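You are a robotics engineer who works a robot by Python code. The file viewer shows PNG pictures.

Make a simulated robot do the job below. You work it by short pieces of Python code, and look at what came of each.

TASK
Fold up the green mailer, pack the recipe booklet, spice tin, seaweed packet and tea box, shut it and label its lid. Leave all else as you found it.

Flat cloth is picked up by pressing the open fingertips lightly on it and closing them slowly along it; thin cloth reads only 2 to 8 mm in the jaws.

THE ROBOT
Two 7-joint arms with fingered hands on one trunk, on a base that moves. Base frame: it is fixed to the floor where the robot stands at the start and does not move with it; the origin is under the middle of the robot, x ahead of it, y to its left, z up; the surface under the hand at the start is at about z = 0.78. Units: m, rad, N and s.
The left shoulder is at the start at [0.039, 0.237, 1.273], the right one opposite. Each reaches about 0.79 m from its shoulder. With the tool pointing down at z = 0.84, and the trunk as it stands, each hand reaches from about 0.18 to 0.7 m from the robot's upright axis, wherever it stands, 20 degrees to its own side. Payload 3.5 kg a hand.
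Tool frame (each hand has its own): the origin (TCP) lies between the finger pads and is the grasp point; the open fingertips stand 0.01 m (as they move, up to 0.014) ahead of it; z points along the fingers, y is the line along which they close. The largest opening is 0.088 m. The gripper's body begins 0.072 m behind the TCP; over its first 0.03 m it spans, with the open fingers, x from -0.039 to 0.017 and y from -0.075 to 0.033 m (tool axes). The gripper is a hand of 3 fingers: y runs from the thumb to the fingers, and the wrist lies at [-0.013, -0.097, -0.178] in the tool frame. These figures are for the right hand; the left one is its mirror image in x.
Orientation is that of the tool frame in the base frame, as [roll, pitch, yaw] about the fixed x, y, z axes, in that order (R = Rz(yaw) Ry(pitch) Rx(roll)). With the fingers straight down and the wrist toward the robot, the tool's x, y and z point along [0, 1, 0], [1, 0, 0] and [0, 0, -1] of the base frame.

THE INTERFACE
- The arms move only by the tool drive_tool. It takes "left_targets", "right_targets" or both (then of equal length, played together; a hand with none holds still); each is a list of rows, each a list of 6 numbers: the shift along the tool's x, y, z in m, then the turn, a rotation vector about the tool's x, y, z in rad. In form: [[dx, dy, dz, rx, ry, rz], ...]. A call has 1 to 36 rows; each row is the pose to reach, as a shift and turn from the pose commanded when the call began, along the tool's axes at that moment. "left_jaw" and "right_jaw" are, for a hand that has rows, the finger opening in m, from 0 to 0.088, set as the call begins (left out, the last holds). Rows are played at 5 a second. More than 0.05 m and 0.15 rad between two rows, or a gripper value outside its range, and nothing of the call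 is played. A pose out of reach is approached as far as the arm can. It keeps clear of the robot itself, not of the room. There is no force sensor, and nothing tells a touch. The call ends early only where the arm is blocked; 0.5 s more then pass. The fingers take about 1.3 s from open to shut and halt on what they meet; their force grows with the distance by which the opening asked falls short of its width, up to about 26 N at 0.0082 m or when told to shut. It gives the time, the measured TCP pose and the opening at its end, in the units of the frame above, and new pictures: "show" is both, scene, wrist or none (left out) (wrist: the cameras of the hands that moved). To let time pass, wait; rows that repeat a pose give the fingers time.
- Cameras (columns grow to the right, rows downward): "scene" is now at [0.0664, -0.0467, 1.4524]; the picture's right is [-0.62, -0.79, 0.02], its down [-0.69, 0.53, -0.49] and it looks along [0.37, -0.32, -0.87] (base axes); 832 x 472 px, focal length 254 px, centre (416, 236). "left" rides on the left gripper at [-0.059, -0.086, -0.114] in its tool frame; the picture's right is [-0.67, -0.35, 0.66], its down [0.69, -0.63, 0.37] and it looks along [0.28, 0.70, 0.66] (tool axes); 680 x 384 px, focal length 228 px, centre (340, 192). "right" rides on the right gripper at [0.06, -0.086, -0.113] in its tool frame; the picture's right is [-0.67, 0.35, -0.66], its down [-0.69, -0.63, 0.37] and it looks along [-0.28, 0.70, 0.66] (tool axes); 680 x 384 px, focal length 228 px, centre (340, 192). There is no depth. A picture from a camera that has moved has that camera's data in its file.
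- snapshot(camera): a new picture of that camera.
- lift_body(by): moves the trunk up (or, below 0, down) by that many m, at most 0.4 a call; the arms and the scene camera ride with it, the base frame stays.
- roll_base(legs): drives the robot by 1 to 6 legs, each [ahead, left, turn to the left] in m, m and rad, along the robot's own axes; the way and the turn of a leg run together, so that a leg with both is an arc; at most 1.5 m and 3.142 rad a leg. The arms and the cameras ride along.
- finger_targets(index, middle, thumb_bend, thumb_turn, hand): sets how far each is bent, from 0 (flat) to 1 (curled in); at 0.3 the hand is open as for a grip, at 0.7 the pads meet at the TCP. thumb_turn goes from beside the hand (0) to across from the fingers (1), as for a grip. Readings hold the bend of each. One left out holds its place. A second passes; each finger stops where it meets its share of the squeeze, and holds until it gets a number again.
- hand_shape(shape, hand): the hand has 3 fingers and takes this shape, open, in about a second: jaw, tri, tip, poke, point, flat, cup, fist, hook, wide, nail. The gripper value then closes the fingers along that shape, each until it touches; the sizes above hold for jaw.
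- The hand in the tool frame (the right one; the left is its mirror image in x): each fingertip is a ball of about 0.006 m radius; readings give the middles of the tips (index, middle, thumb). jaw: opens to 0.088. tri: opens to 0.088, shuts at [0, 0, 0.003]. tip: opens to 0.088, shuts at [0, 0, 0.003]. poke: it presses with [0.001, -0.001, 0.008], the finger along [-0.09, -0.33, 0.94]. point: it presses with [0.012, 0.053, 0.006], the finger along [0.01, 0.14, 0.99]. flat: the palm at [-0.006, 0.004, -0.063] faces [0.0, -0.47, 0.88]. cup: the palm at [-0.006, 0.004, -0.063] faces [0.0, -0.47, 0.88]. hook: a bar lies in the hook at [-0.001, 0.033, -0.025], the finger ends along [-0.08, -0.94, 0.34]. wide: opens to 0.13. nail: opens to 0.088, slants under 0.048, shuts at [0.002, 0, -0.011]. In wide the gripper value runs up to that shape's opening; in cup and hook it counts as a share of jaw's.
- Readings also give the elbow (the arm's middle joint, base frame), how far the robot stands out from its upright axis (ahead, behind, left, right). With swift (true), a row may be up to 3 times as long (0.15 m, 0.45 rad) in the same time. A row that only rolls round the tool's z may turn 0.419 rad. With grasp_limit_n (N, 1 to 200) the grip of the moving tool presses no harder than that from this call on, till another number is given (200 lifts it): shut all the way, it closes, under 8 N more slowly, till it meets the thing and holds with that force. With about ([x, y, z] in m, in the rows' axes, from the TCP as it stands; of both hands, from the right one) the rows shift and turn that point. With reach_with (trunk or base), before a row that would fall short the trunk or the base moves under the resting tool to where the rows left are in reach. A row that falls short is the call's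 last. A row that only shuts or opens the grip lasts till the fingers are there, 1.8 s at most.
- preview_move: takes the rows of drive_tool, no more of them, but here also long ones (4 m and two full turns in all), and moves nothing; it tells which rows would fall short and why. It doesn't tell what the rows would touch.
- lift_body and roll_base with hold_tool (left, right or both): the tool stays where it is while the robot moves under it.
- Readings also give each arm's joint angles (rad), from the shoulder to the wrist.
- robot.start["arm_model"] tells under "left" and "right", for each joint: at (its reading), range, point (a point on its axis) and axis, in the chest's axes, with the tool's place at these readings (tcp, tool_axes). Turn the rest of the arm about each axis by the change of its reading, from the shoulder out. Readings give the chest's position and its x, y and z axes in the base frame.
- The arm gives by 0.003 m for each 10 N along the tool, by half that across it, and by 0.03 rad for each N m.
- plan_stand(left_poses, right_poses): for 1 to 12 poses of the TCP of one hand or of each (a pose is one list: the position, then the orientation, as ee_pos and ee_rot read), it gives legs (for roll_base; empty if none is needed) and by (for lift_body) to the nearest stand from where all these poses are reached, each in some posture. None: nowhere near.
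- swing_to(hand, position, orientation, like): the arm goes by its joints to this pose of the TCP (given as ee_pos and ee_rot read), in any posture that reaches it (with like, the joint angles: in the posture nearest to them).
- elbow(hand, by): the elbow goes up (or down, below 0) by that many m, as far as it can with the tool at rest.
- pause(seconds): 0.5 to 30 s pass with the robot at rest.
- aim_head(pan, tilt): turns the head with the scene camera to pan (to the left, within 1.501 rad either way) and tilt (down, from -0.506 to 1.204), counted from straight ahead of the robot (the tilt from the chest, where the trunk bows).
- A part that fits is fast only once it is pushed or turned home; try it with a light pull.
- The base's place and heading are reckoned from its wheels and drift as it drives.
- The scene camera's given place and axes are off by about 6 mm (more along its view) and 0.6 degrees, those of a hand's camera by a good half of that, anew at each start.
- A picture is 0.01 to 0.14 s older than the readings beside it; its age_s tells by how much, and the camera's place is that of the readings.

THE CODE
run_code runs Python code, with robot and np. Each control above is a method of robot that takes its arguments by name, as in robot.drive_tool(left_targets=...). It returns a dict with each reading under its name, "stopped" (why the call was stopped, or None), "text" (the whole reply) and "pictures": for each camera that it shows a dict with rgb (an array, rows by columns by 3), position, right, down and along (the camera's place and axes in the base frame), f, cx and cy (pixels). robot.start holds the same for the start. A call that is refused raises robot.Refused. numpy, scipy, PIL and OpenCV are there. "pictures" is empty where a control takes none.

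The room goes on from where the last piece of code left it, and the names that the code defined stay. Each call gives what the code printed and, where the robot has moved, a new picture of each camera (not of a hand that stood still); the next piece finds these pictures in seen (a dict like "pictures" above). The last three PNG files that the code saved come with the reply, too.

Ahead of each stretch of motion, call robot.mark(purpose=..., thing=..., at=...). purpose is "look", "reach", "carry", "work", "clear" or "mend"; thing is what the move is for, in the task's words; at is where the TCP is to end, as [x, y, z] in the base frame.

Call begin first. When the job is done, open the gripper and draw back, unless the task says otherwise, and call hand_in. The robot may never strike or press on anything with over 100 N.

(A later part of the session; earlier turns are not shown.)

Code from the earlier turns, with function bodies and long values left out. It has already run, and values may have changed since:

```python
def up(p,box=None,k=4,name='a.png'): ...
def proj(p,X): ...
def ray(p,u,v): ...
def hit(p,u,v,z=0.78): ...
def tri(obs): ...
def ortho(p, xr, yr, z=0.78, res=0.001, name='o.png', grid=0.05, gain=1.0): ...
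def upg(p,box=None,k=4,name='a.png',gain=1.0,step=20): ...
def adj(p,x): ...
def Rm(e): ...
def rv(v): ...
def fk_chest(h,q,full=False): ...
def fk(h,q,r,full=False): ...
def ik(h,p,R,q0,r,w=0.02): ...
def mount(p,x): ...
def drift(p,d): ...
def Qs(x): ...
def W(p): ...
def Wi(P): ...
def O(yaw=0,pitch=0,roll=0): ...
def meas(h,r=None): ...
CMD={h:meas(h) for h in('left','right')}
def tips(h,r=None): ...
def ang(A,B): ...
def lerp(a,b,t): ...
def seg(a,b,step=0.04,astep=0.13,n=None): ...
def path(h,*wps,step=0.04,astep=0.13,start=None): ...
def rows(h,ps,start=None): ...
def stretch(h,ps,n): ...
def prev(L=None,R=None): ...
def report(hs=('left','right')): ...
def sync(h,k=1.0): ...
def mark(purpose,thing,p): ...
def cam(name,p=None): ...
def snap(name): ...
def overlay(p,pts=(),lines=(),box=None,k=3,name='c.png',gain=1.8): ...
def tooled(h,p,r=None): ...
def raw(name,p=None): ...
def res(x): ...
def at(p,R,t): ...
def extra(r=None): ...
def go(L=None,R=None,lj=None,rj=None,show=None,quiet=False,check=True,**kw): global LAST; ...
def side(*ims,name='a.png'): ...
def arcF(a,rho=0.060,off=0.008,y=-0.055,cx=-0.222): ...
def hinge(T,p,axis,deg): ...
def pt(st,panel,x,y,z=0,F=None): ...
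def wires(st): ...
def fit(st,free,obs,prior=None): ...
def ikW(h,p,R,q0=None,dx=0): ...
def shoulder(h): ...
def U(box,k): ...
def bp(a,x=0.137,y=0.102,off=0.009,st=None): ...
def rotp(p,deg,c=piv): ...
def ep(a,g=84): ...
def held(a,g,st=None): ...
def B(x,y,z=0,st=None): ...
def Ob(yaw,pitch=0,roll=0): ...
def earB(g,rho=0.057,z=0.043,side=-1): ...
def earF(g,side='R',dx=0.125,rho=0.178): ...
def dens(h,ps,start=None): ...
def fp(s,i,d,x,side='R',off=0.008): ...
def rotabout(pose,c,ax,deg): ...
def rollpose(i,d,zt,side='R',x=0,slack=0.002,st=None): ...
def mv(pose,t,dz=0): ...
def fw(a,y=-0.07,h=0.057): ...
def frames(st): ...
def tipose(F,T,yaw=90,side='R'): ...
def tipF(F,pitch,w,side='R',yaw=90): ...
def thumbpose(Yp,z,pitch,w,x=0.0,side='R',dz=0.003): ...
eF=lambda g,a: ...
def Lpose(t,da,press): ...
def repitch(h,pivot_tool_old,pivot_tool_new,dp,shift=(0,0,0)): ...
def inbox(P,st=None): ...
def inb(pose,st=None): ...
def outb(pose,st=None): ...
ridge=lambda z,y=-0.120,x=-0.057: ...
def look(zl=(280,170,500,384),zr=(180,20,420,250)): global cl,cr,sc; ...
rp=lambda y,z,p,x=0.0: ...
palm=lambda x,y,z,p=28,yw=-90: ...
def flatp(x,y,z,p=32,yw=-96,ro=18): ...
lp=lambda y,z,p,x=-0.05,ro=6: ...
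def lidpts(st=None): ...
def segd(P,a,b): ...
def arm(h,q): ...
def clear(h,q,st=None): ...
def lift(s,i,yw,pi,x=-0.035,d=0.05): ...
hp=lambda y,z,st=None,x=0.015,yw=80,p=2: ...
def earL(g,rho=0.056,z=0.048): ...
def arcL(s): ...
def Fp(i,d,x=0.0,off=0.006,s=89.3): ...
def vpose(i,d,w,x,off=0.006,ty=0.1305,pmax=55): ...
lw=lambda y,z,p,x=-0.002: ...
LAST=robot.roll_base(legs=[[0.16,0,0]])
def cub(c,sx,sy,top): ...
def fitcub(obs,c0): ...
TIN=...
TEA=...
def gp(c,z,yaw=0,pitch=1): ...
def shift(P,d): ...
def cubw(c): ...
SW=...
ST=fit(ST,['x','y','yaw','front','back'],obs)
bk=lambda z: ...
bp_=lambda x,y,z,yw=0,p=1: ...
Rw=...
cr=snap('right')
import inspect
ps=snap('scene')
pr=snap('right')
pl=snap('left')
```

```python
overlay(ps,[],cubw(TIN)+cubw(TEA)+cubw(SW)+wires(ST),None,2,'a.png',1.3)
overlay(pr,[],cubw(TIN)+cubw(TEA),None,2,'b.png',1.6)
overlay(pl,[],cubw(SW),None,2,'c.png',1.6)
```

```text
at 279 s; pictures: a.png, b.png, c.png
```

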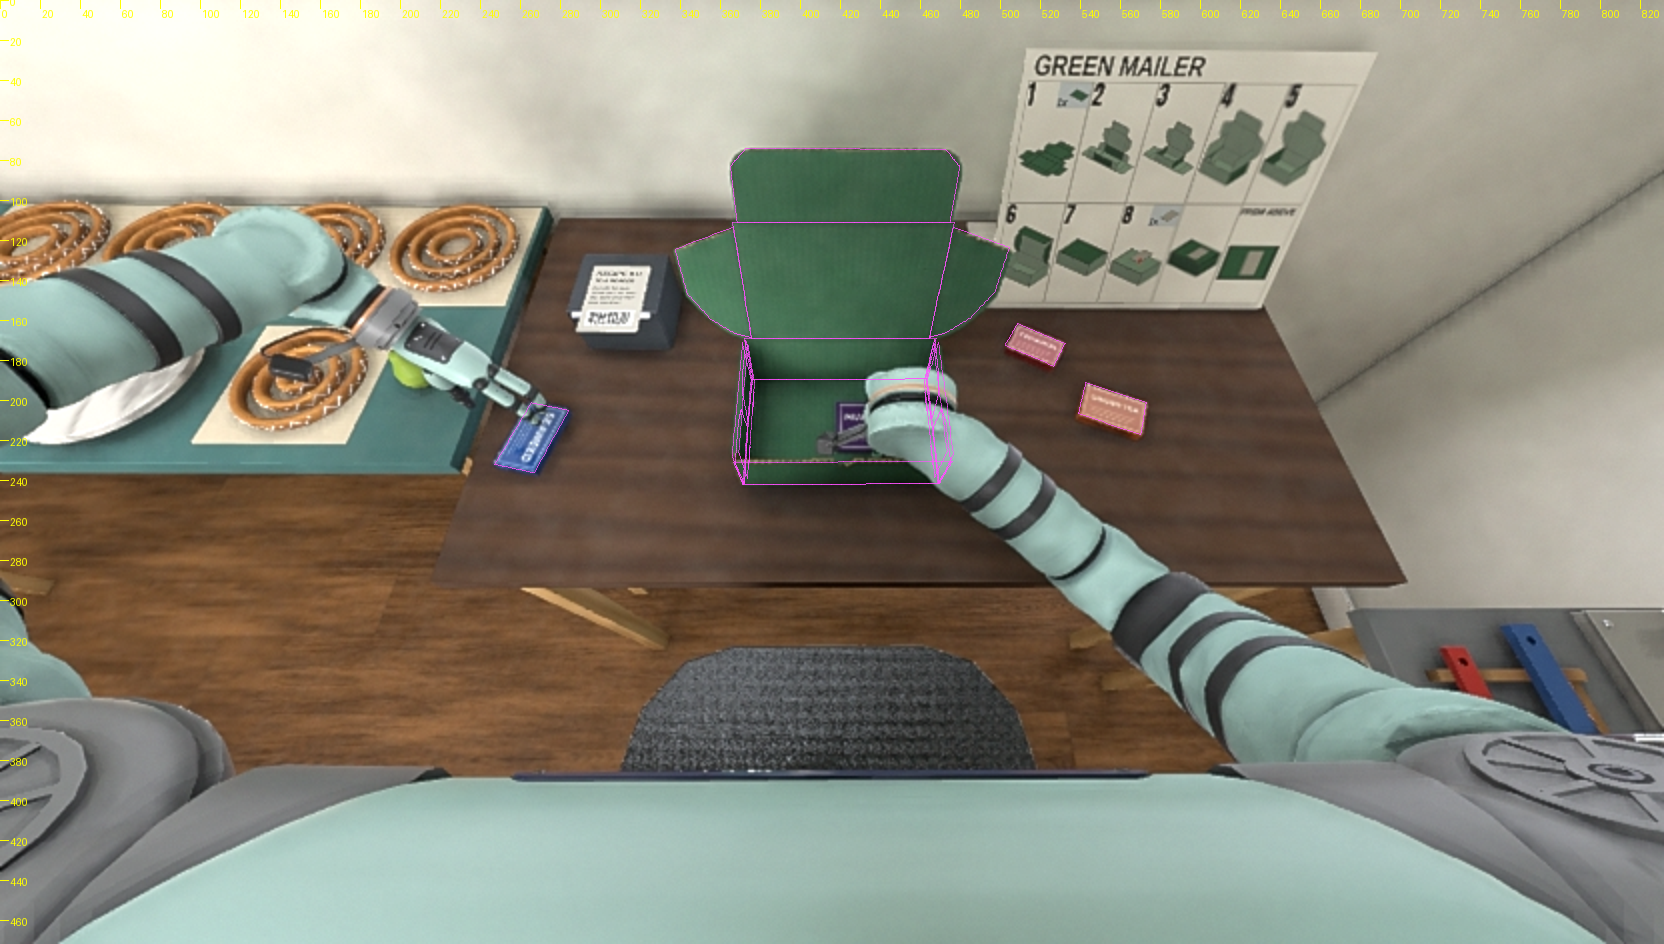

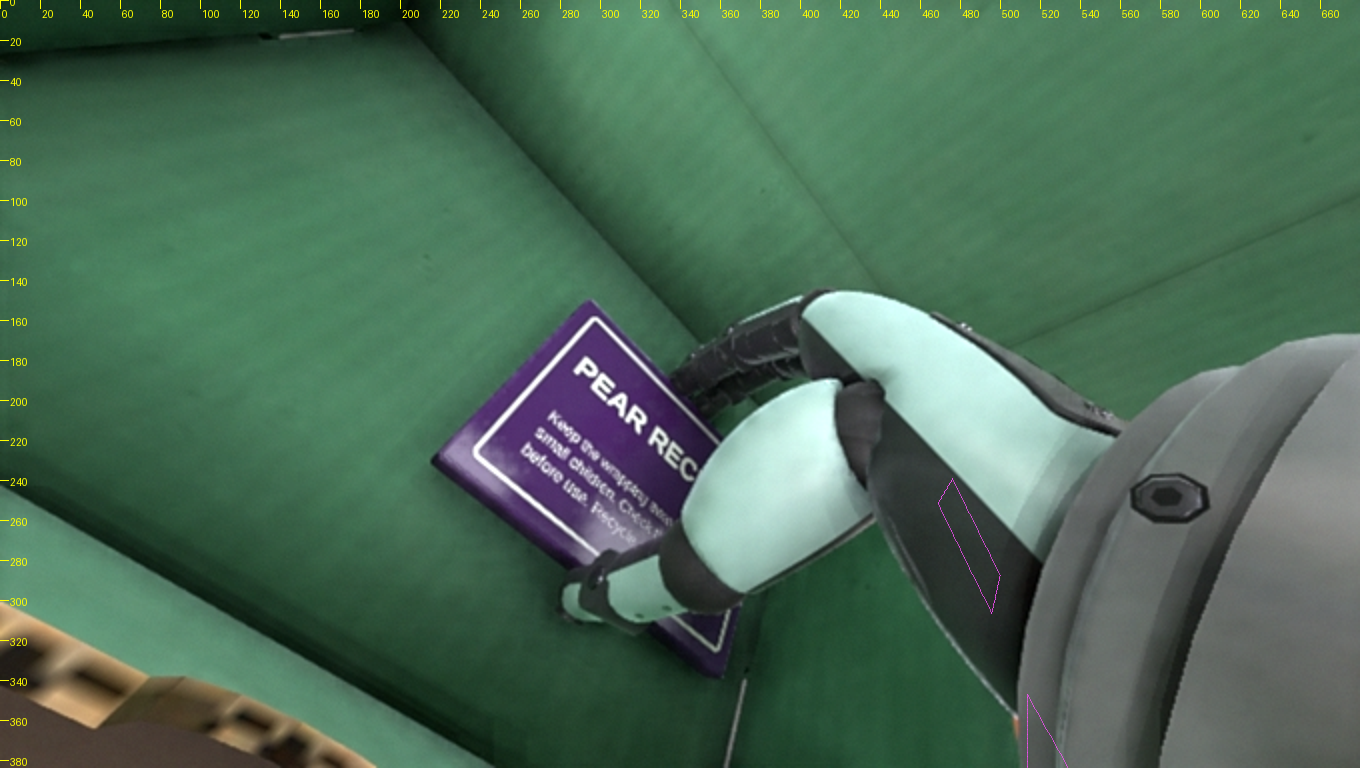

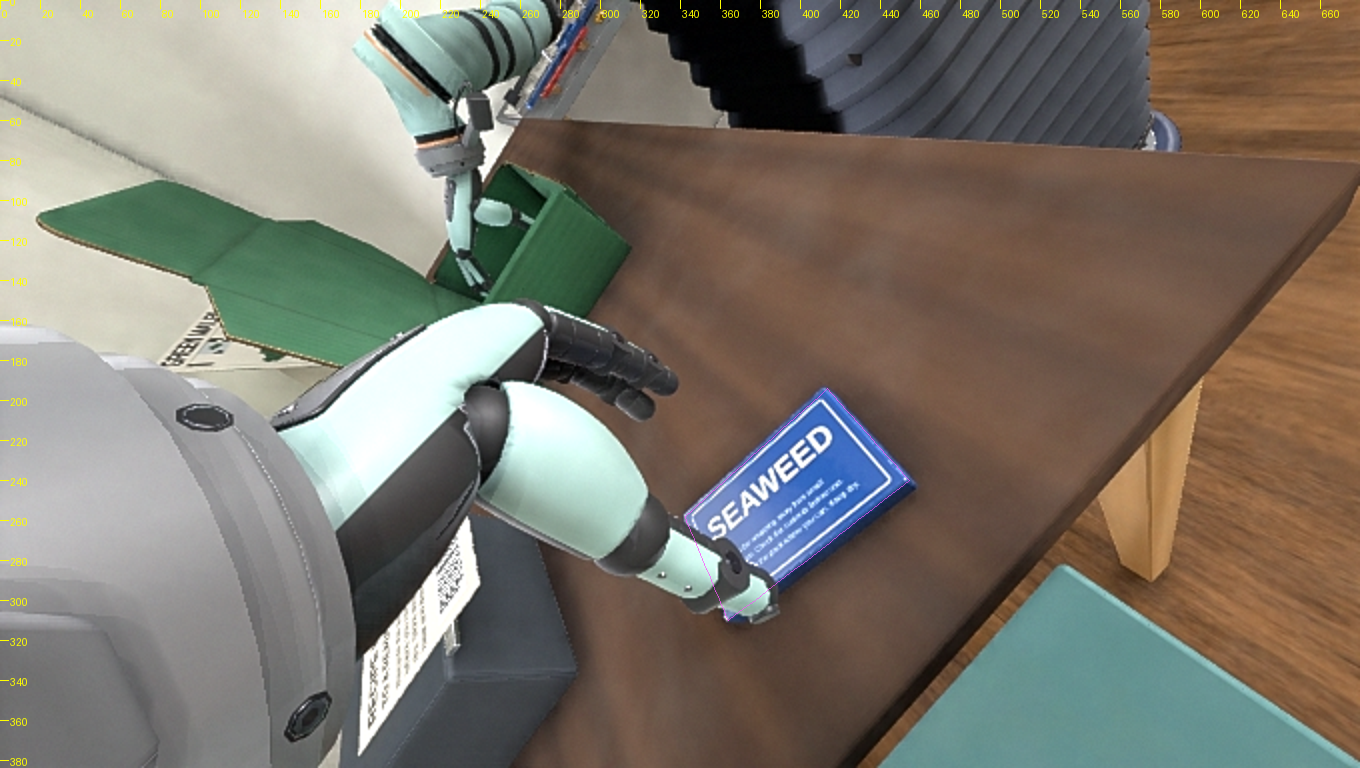

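```python
def handpts(h,P):
    g=1 if h=='right' else -1
    # (tool point, radius)
    A=[((0.06*g,-0.086,-0.113),0.024),((0.035*g,-0.09,-0.14),0.015),((-0.013*g,-0.097,-0.178),0.05),((-0.011*g,-0.06,-0.125),0.04),((-0.006*g,-0.02,-0.085),0.028),((0,0.02,-0.06),0.02),((0,-0.04,-0.06),0.018),((0,0.04,-0.025),0.014)]
    return [(P[0]+P[1]@np.array(a),r) for a,r in A]
def lidcl(h,P,st=None):
    LP=lidpts(st); return np.round([np.linalg.norm(LP-p,axis=1).min()-r for p,r in handpts(h,P)],3)
for nm,f in dict(a=lambda z:(np.array([TIN[0],TIN[1],z]),O(TIN[2],1,0)),b=lambda z:(np.array([TIN[0]-0.004,TIN[1]-0.007,z]),O(TIN[2],1,22)),c=lambda z:(np.array([TIN[0],TIN[1],z]),O(TIN[2]+90,1,-12))).items():
    print(nm,lidcl('right',f(0.005)),lidcl('right',f(0.06)))
    R=dens('right',[bp_(0,-0.045,0.105),(np.array([0.02,-0.22,0.105]),f(0)[1]),f(0.05),f(0.005)])
    print(prev(R=R)[:300], np.min([lidcl('right',P) for P in R],axis=0))
```

```text
a [0.002 0.021 0.037 0.042 0.08  0.122 0.089 0.16 ] [-0.01   0.025  0.047  0.044  0.067  0.103  0.064  0.135]
every row is in reach
right fingertips at the last pose, as now bent (base frame): [[0.516, -0.652, 0.786], [0.508, -0.664, 0.786], [0.448, -0.607, 0.786]] [-0.009  0.021  0.037  0.042  0.053  0.053  0.055  0.036]
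b [0.04  0.082 0.108 0.097 0.114 0.142 0.115 0.17 ] [0.044 0.086 0.112 0.096 0.101 0.123 0.092 0.144]
every row is in reach
right fingertips at the last pose, as now bent (base frame): [[0.511, -0.658, 0.788], [0.504, -0.669, 0.783], [0.444, -0.612, 0.786]] [0.04  0.082 0.108 0.096 0.088 0.053 0.084 0.036]
c [0.137 0.147 0.129 0.107 0.096 0.092 0.132 0.11 ] [0.133 0.149 0.134 0.107 0.085 0.067 0.113 0.084]
every row is in reach
right fingertips at the last pose, as now bent (base frame): [[0.502, -0.596, 0.785], [0.513, -0.604, 0.788], [0.456, -0.663, 0.786]] [0.132 0.147 0.129 0.099 0.069 0.035 0.097 0.036]
at 279 s; pictures: scene
```

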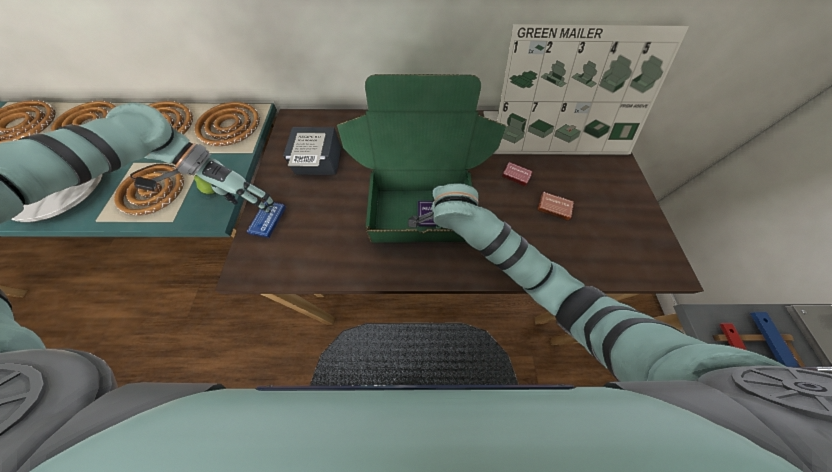

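```python
tinp=lambda z,c=None:(np.array([(c if c is not None else TIN)[0]-0.0026,(c if c is not None else TIN)[1]-0.0043,z]),O((c if c is not None else TIN)[2],1,18))
mark('clear','recipe booklet',bp_(0,-0.045,0.1)[0])
go(R=[CMD['right']],rj=0.08,quiet=True)
R=dens('right',[bp_(0,-0.045,0.035),bp_(-0.003,-0.05,0.07),(bp_(-0.005,-0.065,0.103)[0],O(-3,1,4))])
go(R=R,quiet=True)
mark('reach','spice tin',tinp(0.0085)[0])
R=dens('right',[(np.array([0.02,-0.16,0.108]),O(-15,1,12)),(np.array([0.08,-0.25,0.09]),O(-28,1,18)),tinp(0.045)])
print(np.min([lidcl('right',P) for P in R],axis=0))
go(R=R,rj=0.07)
ps=snap('scene'); pr=snap('right')
overlay(ps,[],cubw(TIN)+cubw(TEA)+wires(ST),(320,60,620,280),4,'a.png',1.3)
overlay(pr,[],cubw(TIN)+cubw(TEA),(180,100,500,384),4,'b.png',1.6)
```

```text
NOTE ["right joints allow a turn about the tool's z of: [0.698, -5.236]"]
NOTE ["right joints allow a turn about the tool's z of: [0.698, -5.585]"]
[0.03  0.073 0.097 0.086 0.074 0.047 0.077 0.032]
NOTE ["right joints allow a turn about the tool's z of: [1.92, -2.094]"]
t 284.0
right tcp [ 0.1403 -0.2862  0.0424] err mm [-1.2  0.6 -2.6] rot [ 0.4 -0.   0.1] open 0.0688 jaw [0.38, 0.38, 0.39, 0.99]
   tipsW [[0.1782, -0.3024, 0.0416], [0.1715, -0.3137, 0.0375], [0.1045, -0.2631, 0.04]] tool [[0.005, 0.0408, 0.0031], [-0.0088, 0.0409, 0.0029], [0.0008, -0.0426, 0.0021]] q [0.536, 0.482, -0.11, 1.553, 0.661, -1.443, 1.328]
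at 284 s; pictures: scene, right, a.png, b.png
```

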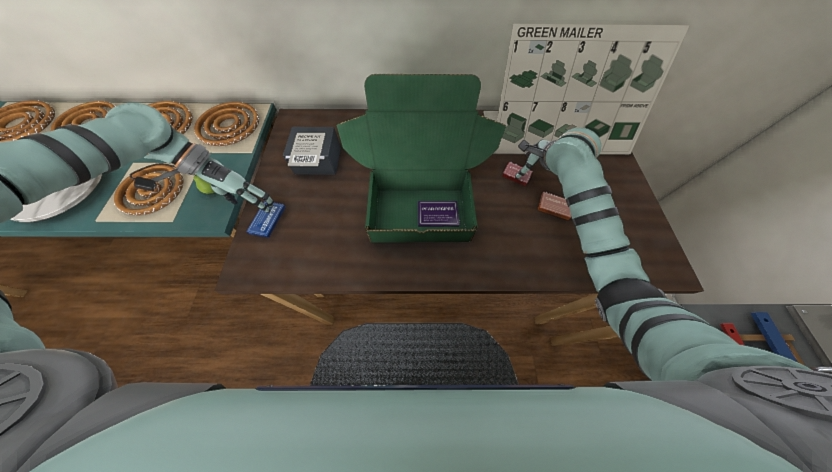

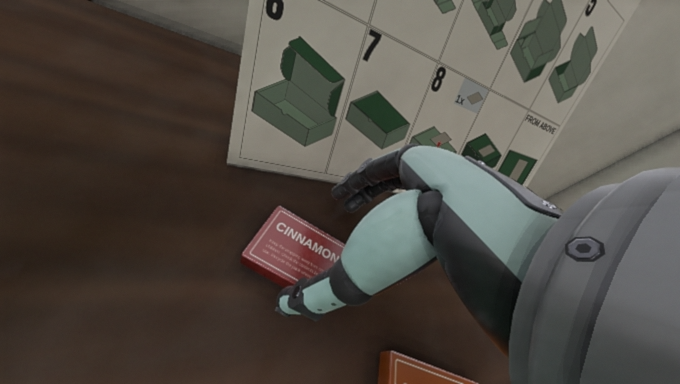

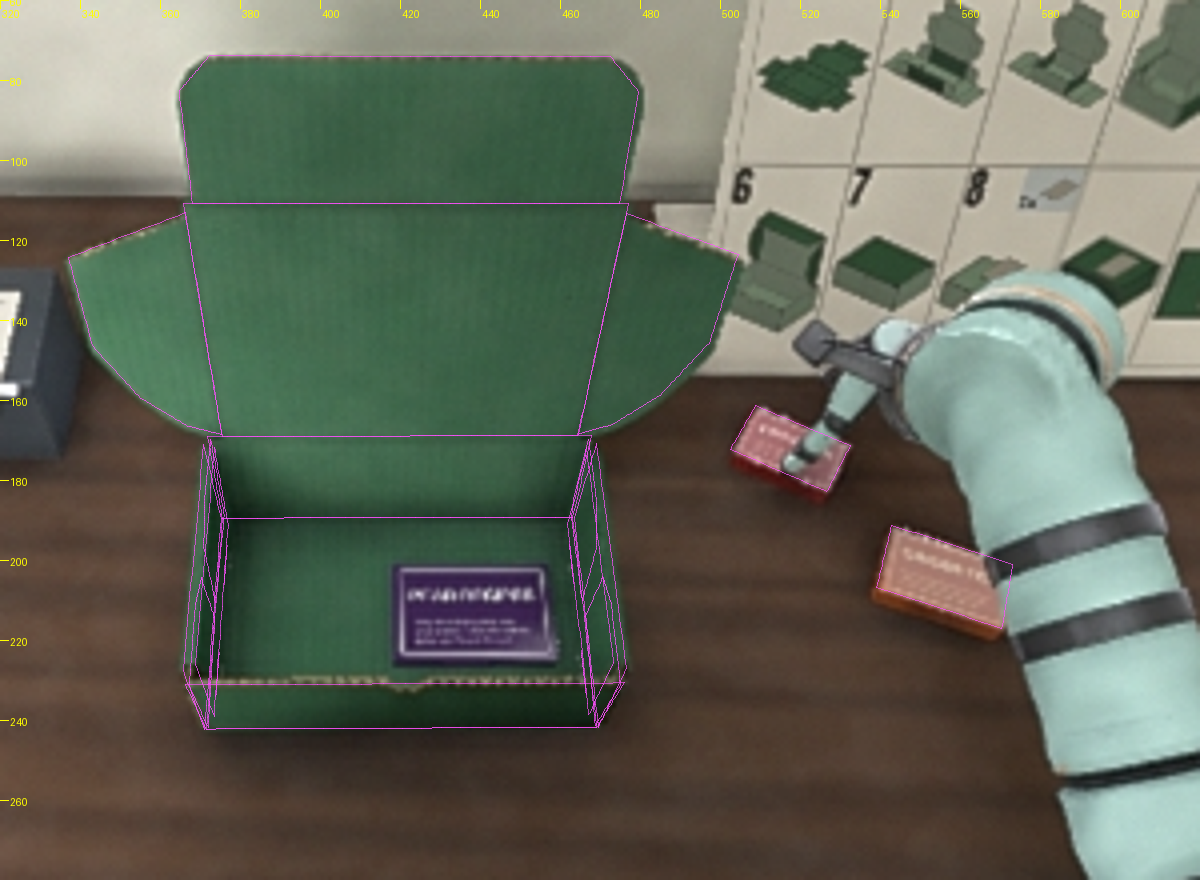

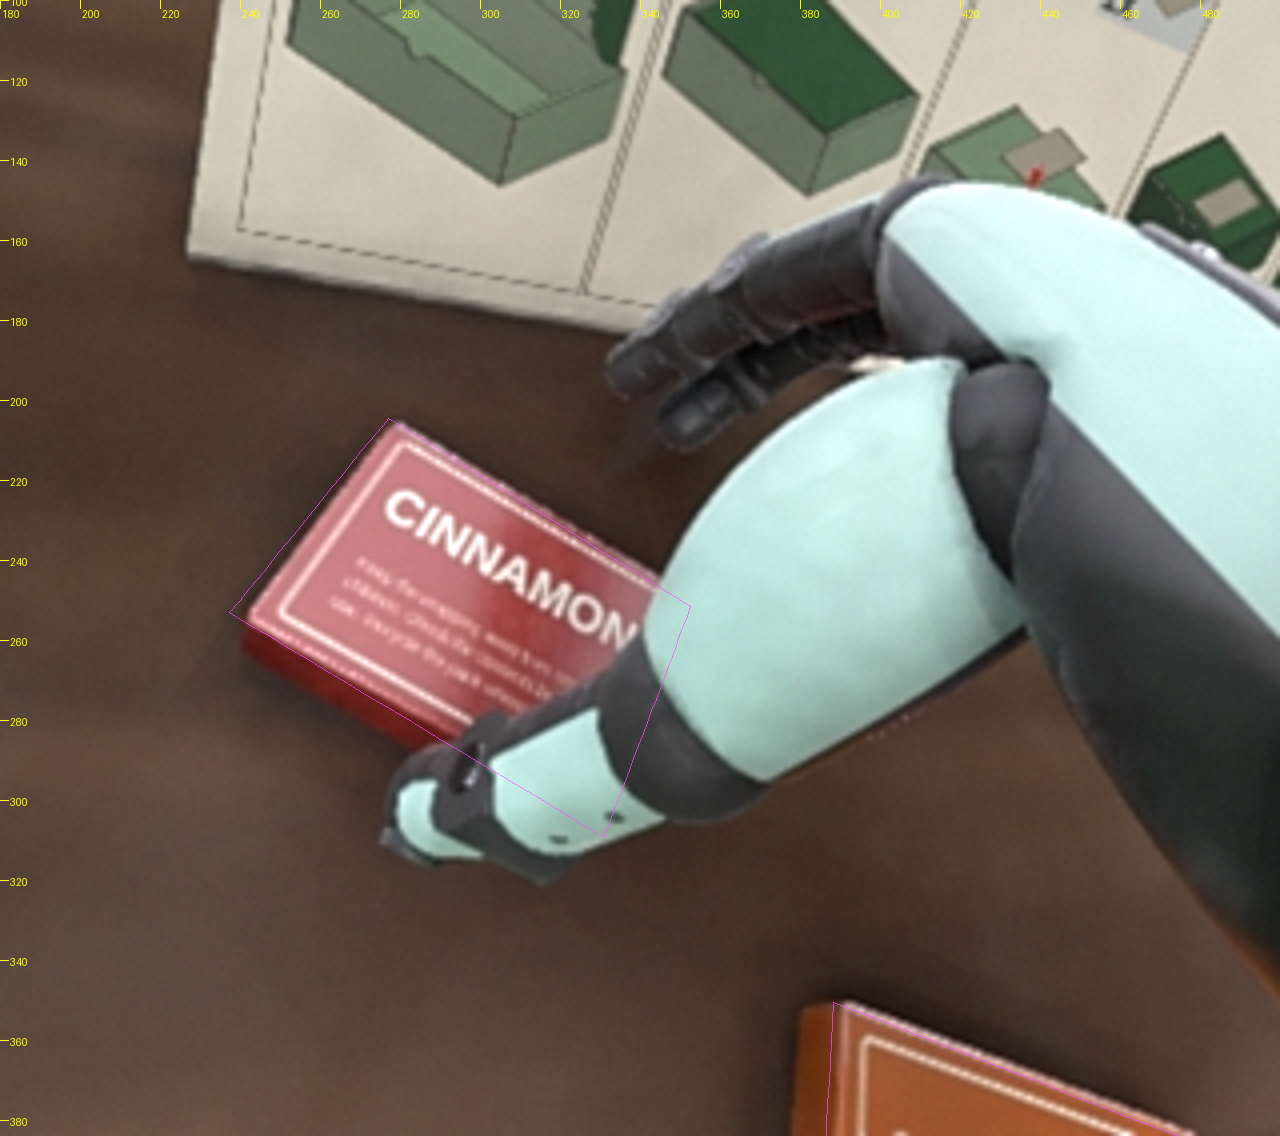

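```python
go(R=dens('right',[tinp(0.022),tinp(0.0105)]))
go(R=[CMD['right']],rj=0.0,grasp_limit_n=16)
```

```text
NOTE ["right joints allow a turn about the tool's z of: [1.745, -1.92]"]
t 285.4
right tcp [ 0.1405 -0.2867  0.0099] err mm [-1.   0.2 -0.6] rot [ 0.3 -0.1  0. ] open 0.0689 jaw [0.38, 0.38, 0.39, 0.99]
   tipsW [[0.1784, -0.3029, 0.0092], [0.1718, -0.3142, 0.0051], [0.1048, -0.2635, 0.0074]] tool [[0.005, 0.0408, 0.0031], [-0.0088, 0.0409, 0.0029], [0.0008, -0.0426, 0.0021]] q [0.515, 0.468, -0.138, 1.477, 0.599, -1.318, 1.293]
NOTE ["right joints allow a turn about the tool's z of: [1.745, -1.92]"]
t 286.9
right tcp [ 0.1405 -0.2867  0.0101] err mm [-1.   0.2 -0.4] rot [ 0.4 -0.   0.1] open 0.0426 jaw [0.51, 0.5, 0.5, 1.0]
   tipsW [[0.1664, -0.2951, 0.0094], [0.1607, -0.3082, 0.0044], [0.1168, -0.2718, 0.0077]] tool [[0.0055, 0.0265, 0.003], [-0.0096, 0.0283, 0.0033], [-0.0001, -0.028, 0.0021]] q [0.515, 0.468, -0.138, 1.477, 0.599, -1.318, 1.293]
at 287 s; pictures: scene, right
```

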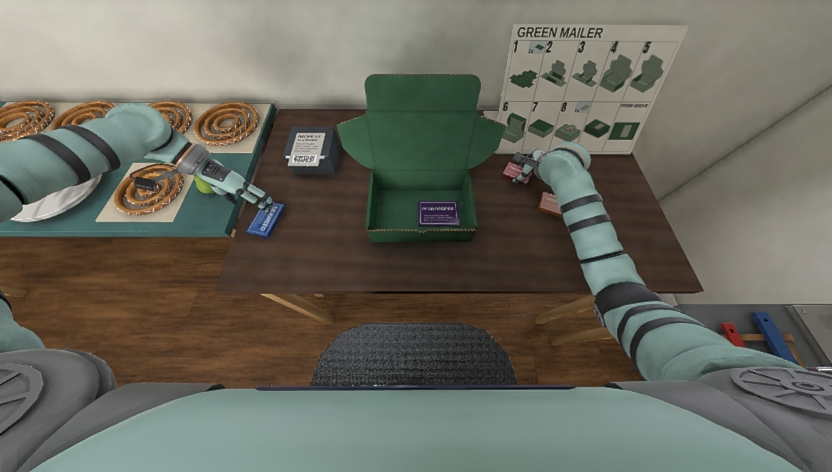

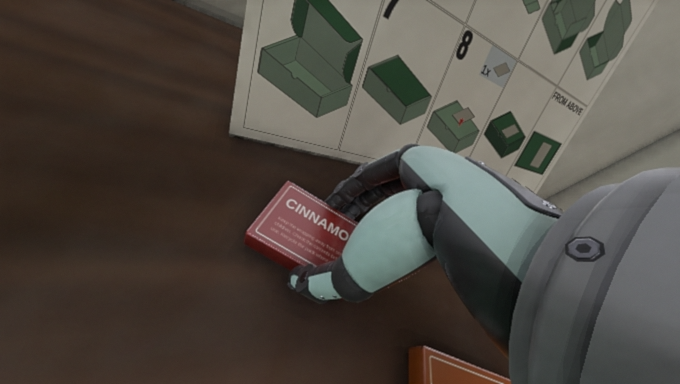

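```python
tb=lambda z:outb((np.array([0.0,-0.047,z]),O(0,1,18)))
R1=dens('right',[tinp(0.03),(np.array([0.125,-0.28,0.065]),O(-30,1,18)),(np.array([0.07,-0.24,0.103]),O(-24,1,18)),(np.array([0.02,-0.15,0.112]),O(-10,1,18)),(np.array([0.009,-0.075,0.108]),O(0,1,18)),tb(0.08),tb(0.04),tb(0.0205)])
print(np.min([lidcl('right',P) for P in R1],axis=0))
mark('carry','spice tin',tb(0.0205)[0])
go(R=R1)
ps=snap('scene'); pr=snap('right')
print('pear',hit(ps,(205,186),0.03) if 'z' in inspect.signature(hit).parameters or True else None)
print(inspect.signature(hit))
```

```text
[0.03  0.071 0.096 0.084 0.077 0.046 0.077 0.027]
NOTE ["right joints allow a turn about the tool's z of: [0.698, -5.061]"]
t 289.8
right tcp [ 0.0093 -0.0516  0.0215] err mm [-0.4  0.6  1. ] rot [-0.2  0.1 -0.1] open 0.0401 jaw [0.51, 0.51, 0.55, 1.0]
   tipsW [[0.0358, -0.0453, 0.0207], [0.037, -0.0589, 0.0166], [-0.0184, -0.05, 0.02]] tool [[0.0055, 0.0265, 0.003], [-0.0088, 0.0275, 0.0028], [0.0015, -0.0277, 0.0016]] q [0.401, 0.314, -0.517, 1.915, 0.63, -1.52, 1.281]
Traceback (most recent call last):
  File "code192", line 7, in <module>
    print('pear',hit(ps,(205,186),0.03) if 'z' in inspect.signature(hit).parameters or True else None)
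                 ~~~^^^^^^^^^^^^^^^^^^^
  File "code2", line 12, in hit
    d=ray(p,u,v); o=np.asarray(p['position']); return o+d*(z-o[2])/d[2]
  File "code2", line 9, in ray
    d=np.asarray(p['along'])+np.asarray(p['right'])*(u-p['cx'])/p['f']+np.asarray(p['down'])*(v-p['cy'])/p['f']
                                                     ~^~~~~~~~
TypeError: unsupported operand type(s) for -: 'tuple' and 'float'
at 290 s; pictures: scene, right
```

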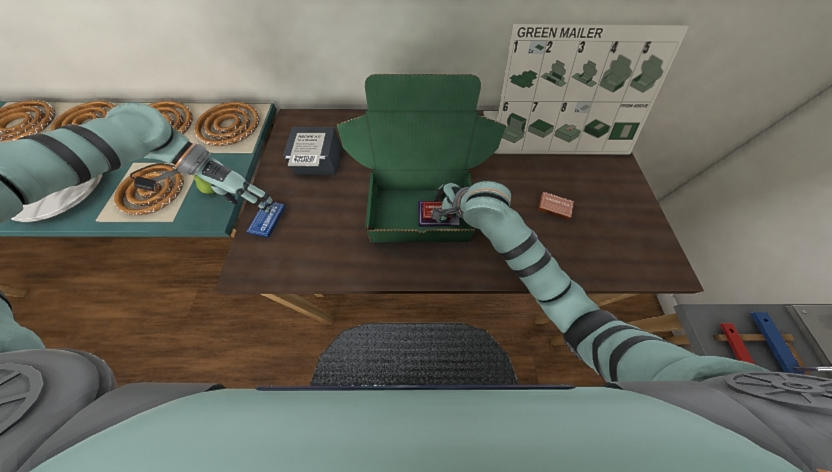

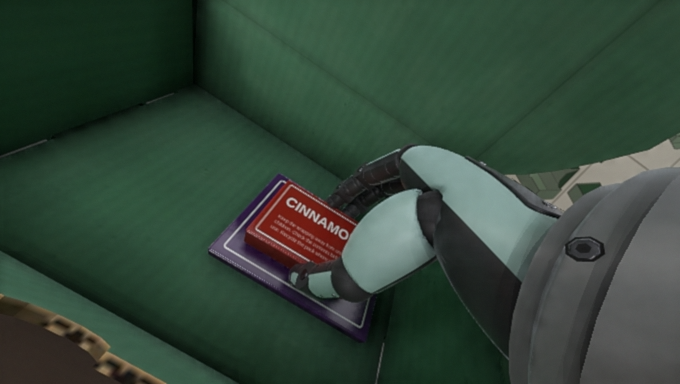

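```python
for z in (-0.05,0.0,0.03,0.07): print('pear',z,hit(ps,205,186,z).round(3))
print([ (p.round(3).tolist(),r) for p,r in handpts('left',gp(SW,0.006,-90))])
mark('clear','spice tin',tb(0.105)[0])
go(R=[CMD['right']],rj=0.066,quiet=True)
go(R=dens('right',[tb(0.05),tb(0.08),(np.array([0.007,-0.075,0.106]),O(0,1,16))]),quiet=True)
mark('reach','tea box',gp(TEA,0.045)[0])
R=dens('right',[(np.array([0.005,-0.17,0.108]),O(-8,1,12)),(np.array([0.02,-0.3,0.085]),O(-18,1,5)),gp(TEA,0.045)])
print(np.min([lidcl('right',P) for P in R],axis=0))
go(R=R,rj=0.076)
ps=snap('scene'); pr=snap('right')
overlay(pr,[],cubw(TEA),(180,100,500,384),3,'b.png',1.6)
```

```text
pear -0.05 [ 0.136  0.642 -0.05 ]
pear 0.0 [0.097 0.591 0.   ]
pear 0.03 [0.074 0.56  0.03 ]
pear 0.07 [0.043 0.52  0.07 ]
[([-0.049, 0.488, 0.117], 0.024), ([-0.024, 0.487, 0.144], 0.015), ([0.024, 0.484, 0.182], 0.05), ([0.014, 0.447, 0.13], 0.04), ([0.0, 0.408, 0.091], 0.028), ([-0.014, 0.37, 0.066], 0.02), ([-0.001, 0.429, 0.065], 0.018), ([-0.019, 0.35, 0.032], 0.014)]
NOTE ["right joints allow a turn about the tool's z of: [0.698, -5.061]"]
NOTE ["right joints allow a turn about the tool's z of: [0.698, -5.236]"]
[0.139 0.174 0.172 0.134 0.101 0.064 0.126 0.046]
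NOTE ["right joints allow a turn about the tool's z of: [2.269, -4.887]"]
t 294.4
right tcp [ 0.0357 -0.3674  0.0456] err mm [-1.2 -0.8  0.6] rot [ 0.3 -0.2  0.2] open 0.0772 jaw [0.35, 0.36, 0.34, 0.98]
   tipsW [[0.0786, -0.3794, 0.0435], [0.0728, -0.3931, 0.0422], [-0.0059, -0.3502, 0.0415]] tool [[0.0054, 0.0441, 0.003], [-0.0095, 0.044, 0.0042], [-0.0002, -0.0451, 0.0033]] q [0.281, 0.663, -0.042, 1.876, 0.805, -1.681, 1.185]
at 294 s; pictures: scene, right, b.png
```

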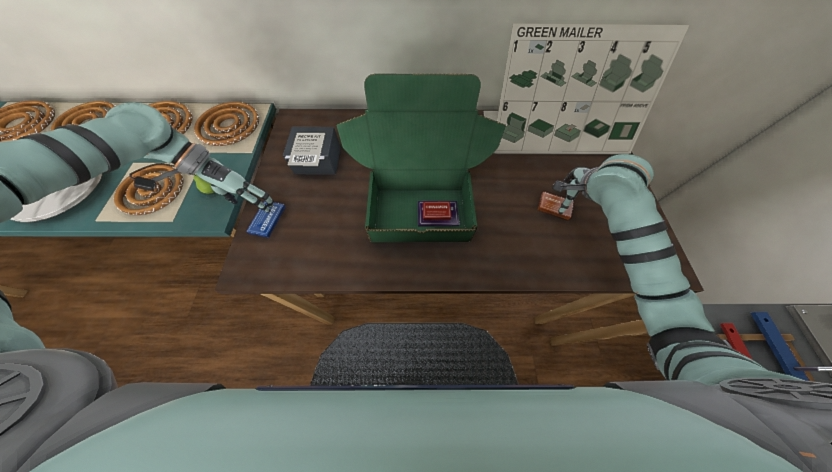

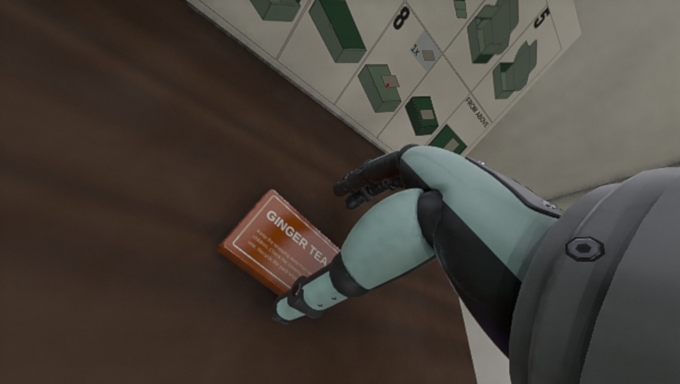

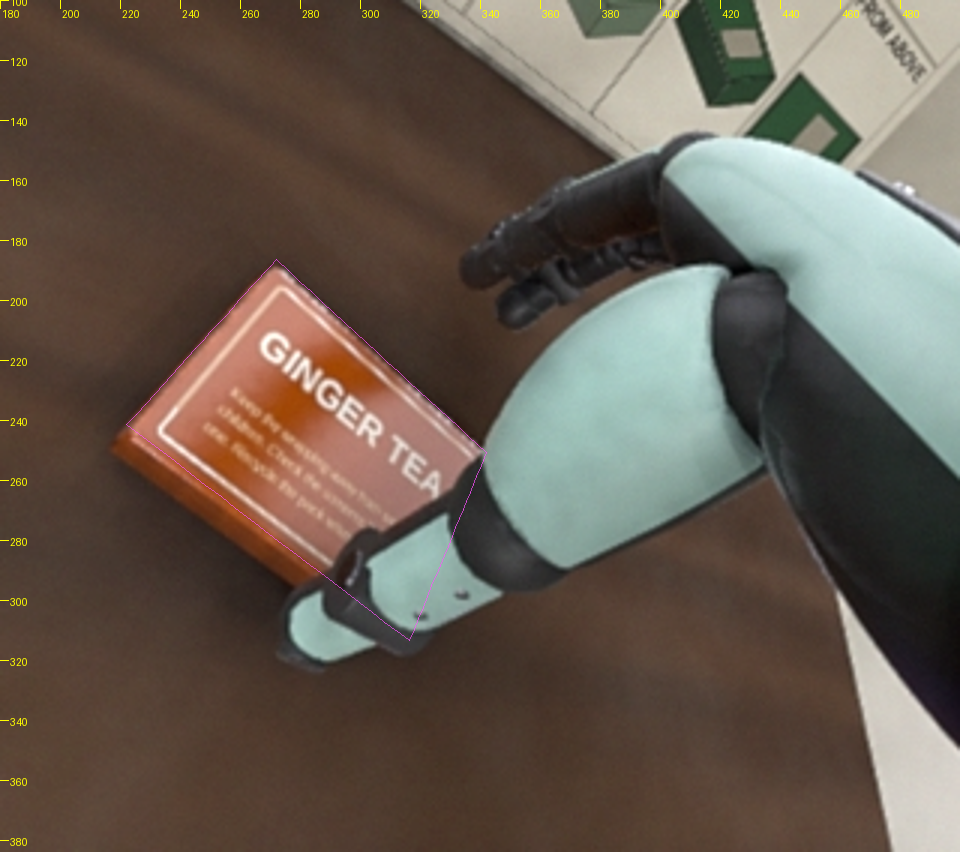

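```python
print('booklet corners box',[inbox(hit(ps,u,v,0.0075)).round(3) for u,v in[(418.3,201.3),(418.3,225),(457,201.3),(459.5,225)]])
mark('reach','seaweed packet',gp(SW,0.006,-90,0)[0])
go(L=dens('left',[gp(SW,0.04,-90,0),gp(SW,0.018,-90,0),shift(gp(SW,0.006,-90,0),[0.001,-0.001,0])]),R=dens('right',[gp(TEA,0.03),gp(TEA,0.016),gp(TEA,0.006)]))
go(L=[CMD['left']],R=[CMD['right']],lj=0.0,rj=0.0,grasp_limit_n=16)
```

```text
booklet corners box [array([0.035, 0.004, 0.007]), array([-0.037,  0.005,  0.007]), array([ 0.035, -0.099,  0.007]), array([-0.038, -0.1  ,  0.007])]
NOTE ["left joints allow a turn about the tool's z of: [2.793, -1.047]", "right joints allow a turn about the tool's z of: [2.269, -4.887]"]
t 295.5
left tcp [-0.0111  0.3896  0.006 ] err mm [-1.9  1.8  0. ] rot [-0.2 -0.1  0.2] open 0.0761 jaw [0.36, 0.36, 0.35, 0.98]
   tipsW [[-0.0252, 0.3488, 0.0026], [-0.0106, 0.3449, 0.0027], [-0.0013, 0.4324, 0.0031]] tool [[-0.005, 0.0429, 0.0035], [0.0101, 0.0435, 0.0035], [0.0003, -0.0439, 0.0027]] q [0.895, 1.196, -1.143, 1.175, 2.648, -1.494, -1.471]
right tcp [ 0.0368 -0.3677  0.0068] err mm [-0.1 -1.1  0.8] rot [ 0.1 -0.1  0.1] open 0.0772 jaw [0.35, 0.36, 0.34, 0.98]
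   tipsW [[0.0796, -0.3798, 0.0046], [0.0737, -0.3935, 0.0034], [-0.0048, -0.3504, 0.0027]] tool [[0.0054, 0.0441, 0.003], [-0.0095, 0.044, 0.0042], [-0.0002, -0.0451, 0.0033]] q [0.257, 0.641, -0.093, 1.791, 0.7, -1.532, 1.145]
NOTE ["left joints allow a turn about the tool's z of: [2.793, -1.047]", "right joints allow a turn about the tool's z of: [2.269, -4.887]"]
t 296.2
left tcp [-0.0121  0.3885  0.0071] err mm [-2.9  0.7  1.1] rot [-0.2 -0.1  0.2] open 0.065 jaw [0.43, 0.41, 0.39, 0.99]
   tipsW [[-0.0256, 0.3556, 0.0041], [-0.0114, 0.3496, 0.0043], [-0.0034, 0.4259, 0.0041]] tool [[-0.0061, 0.035, 0.0031], [0.009, 0.0378, 0.003], [0.0004, -0.0384, 0.0029]] q [0.897, 1.196, -1.143, 1.176, 2.648, -1.494, -1.471]
right tcp [ 0.0367 -0.3677  0.007 ] err mm [-0.2 -1.1  1. ] rot [ 0.1 -0.1  0.1] open 0.0645 jaw [0.42, 0.42, 0.39, 0.99]
   tipsW [[0.0721, -0.3775, 0.0033], [0.0674, -0.3901, 0.005], [-0.0011, -0.3529, 0.0038]] tool [[0.0047, 0.0364, 0.0044], [-0.0088, 0.037, 0.0027], [-0.001, -0.0406, 0.0024]] q [0.257, 0.641, -0.093, 1.791, 0.702, -1.534, 1.147]
at 296 s; pictures: scene, right, left
```

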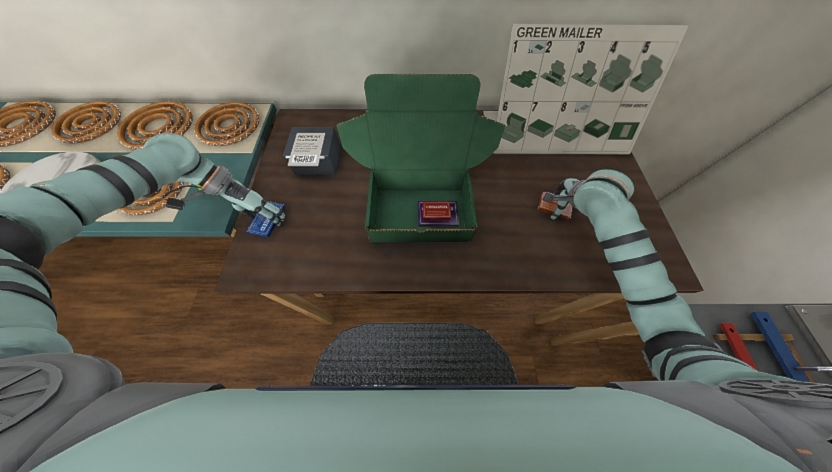

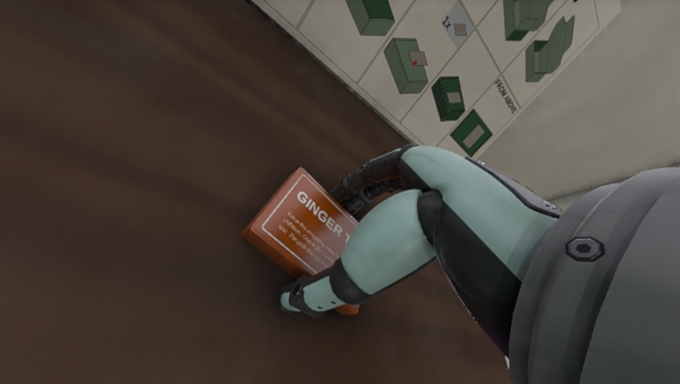

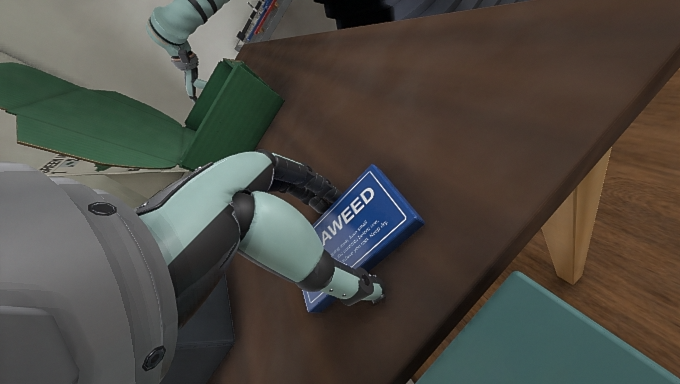

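```python
go(L=[shift(CMD['left'],[0.001,-0.001,0.002])]*3,R=[shift(CMD['right'],[0,0,0.0025])]*3,lj=0.0,rj=0.0)
```

```text
NOTE ["left joints allow a turn about the tool's z of: [2.793, -1.047]", "right joints allow a turn about the tool's z of: [2.269, -4.887]"]
t 298.2
left tcp [-0.0101  0.3884  0.0089] err mm [-2.   1.6  0.9] rot [-0.1 -0.2  0.1] open 0.0514 jaw [0.51, 0.51, 0.43, 0.99]
   tipsW [[-0.021, 0.364, 0.006], [-0.0076, 0.3606, 0.006], [-0.0036, 0.423, 0.0058]] tool [[-0.0053, 0.0262, 0.0029], [0.0085, 0.0266, 0.0029], [-0.0011, -0.0352, 0.0031]] q [0.901, 1.199, -1.143, 1.185, 2.642, -1.491, -1.461]
right tcp [ 0.0362 -0.367   0.0085] err mm [-0.7 -0.4  0. ] rot [ 0.1 -0.1  0.1] open 0.0479 jaw [0.5, 0.5, 0.47, 0.99]
   tipsW [[0.0648, -0.373, 0.0058], [0.0592, -0.3861, 0.0057], [0.0058, -0.3543, 0.0046]] tool [[0.0055, 0.0286, 0.0032], [-0.0087, 0.0285, 0.0033], [0.0, -0.033, 0.0033]] q [0.255, 0.641, -0.089, 1.798, 0.705, -1.541, 1.148]
at 298 s; pictures: scene, right, left
```

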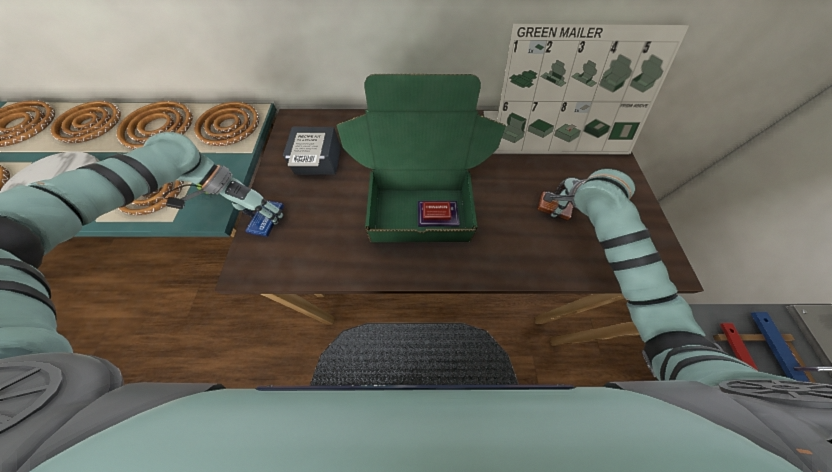

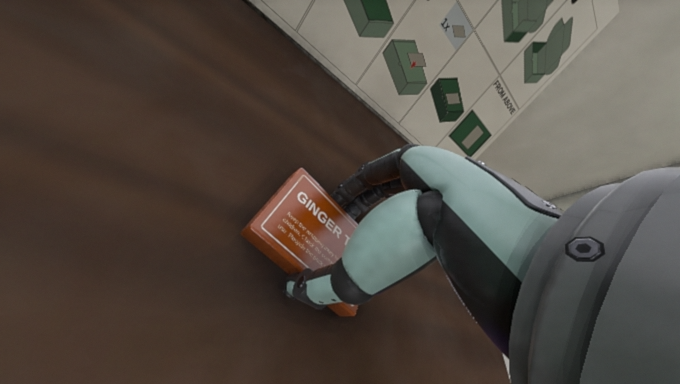

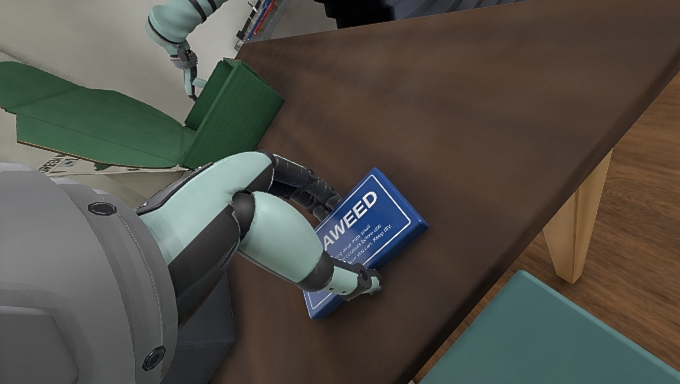

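```python
sb=lambda z,y=0.049:outb((np.array([-0.003,y,z]),O(-90,-2)))
L=dens('left',[gp(SW,0.03,-90,0),(np.array([-0.01,0.37,0.07]),O(-101,0)),(np.array([-0.008,0.3,0.105]),O(-97,0)),(np.array([0.0,0.15,0.112]),O(-92,-1)),sb(0.108,0.06),sb(0.08),sb(0.04),sb(0.0125)])
print(np.min([lidcl('left',P) for P in L],axis=0)); print(prev(L=L)[:200])
mark('carry','seaweed packet',sb(0.0125)[0])
go(L=L)
ps=snap('scene'); print(clear('left',LAST['left_joint angles']))
```

```text
[0.134 0.12  0.043 0.048 0.06  0.072 0.074 0.079]
every row is in reach
left fingertips at the last pose, as now bent (base frame): [[0.373, -0.315, 0.793], [0.386, -0.317, 0.793], [0.383, -0.255, 0.795]]
NOTE ["left joints allow a turn about the tool's z of: [3.665, -2.618]"]
t 301.4
left tcp [0.0055 0.0445 0.0117] err mm [-0.3  0.7 -0.8] rot [ 0.  -0.1 -0. ] open 0.0514 jaw [0.52, 0.51, 0.43, 1.0]
   tipsW [[0.0005, 0.0183, 0.0079], [0.0143, 0.0181, 0.0079], [0.0049, 0.0797, 0.0104]] tool [[-0.0053, 0.0262, 0.0029], [0.0085, 0.0266, 0.0029], [-0.0003, -0.0352, 0.0026]] q [1.215, 0.707, -1.386, 1.518, 1.89, -0.871, -0.461]
('elbow', array([-0.135,  0.365,  0.289]), 'wrist', array([0.015, 0.138, 0.196]), 'd upper/fore', np.float64(0.325), np.float64(0.097))
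at 301 s; pictures: scene, left
```

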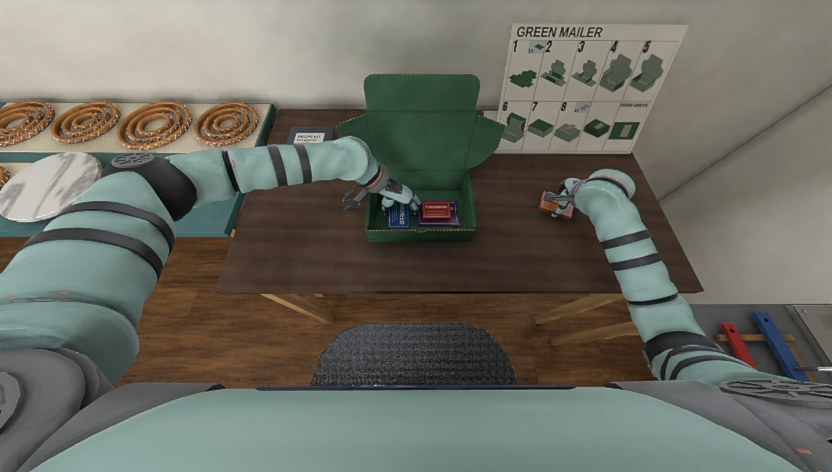

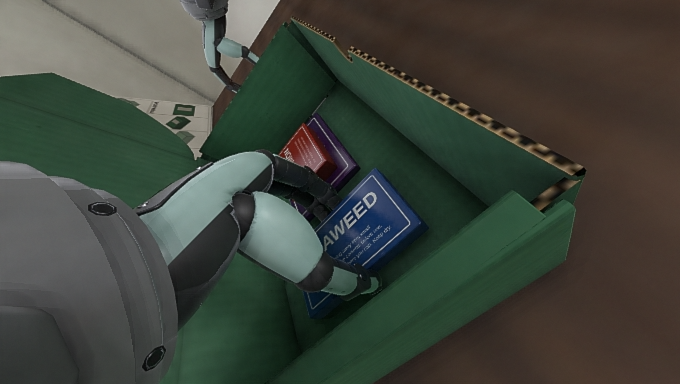

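```python
LW=outb((np.array([-0.04,0.235,0.115]),O(-90,15)))
mark('clear','seaweed packet',LW[0])
go(L=[CMD['left']],lj=0.064,quiet=True)
go(L=dens('left',[sb(0.05),sb(0.085),sb(0.108,0.075),outb((np.array([-0.025,0.16,0.118]),O(-90,8))),LW]),quiet=True)
ps=snap('scene'); upg(ps,(350,150,490,250),8,'a.png',1.5,10)
te=lambda z:bp_(-0.002,0.047,z)
R=dens('right',[gp(TEA,0.035),(np.array([0.03,-0.34,0.075]),O(-20,1)),(np.array([0.012,-0.24,0.108]),O(-12,1)),(np.array([0.004,-0.08,0.115]),O(-3,1)),bp_(-0.002,0.025,0.105),te(0.08),te(0.05),te(0.0225)])
print(np.min([lidcl('right',P) for P in R],axis=0)); print(prev(R=R)[:100])
```

```text
NOTE ["left joints allow a turn about the tool's z of: [3.665, -2.793]"]
NOTE ["left joints allow a turn about the tool's z of: [3.665, -0.698]"]
[0.138 0.169 0.154 0.12  0.087 0.053 0.114 0.038]
every row is in reach
right fingertips at the last pose, as now bent (base frame): [[0.409, -0.291,
at 305 s; pictures: scene, left, a.png
```

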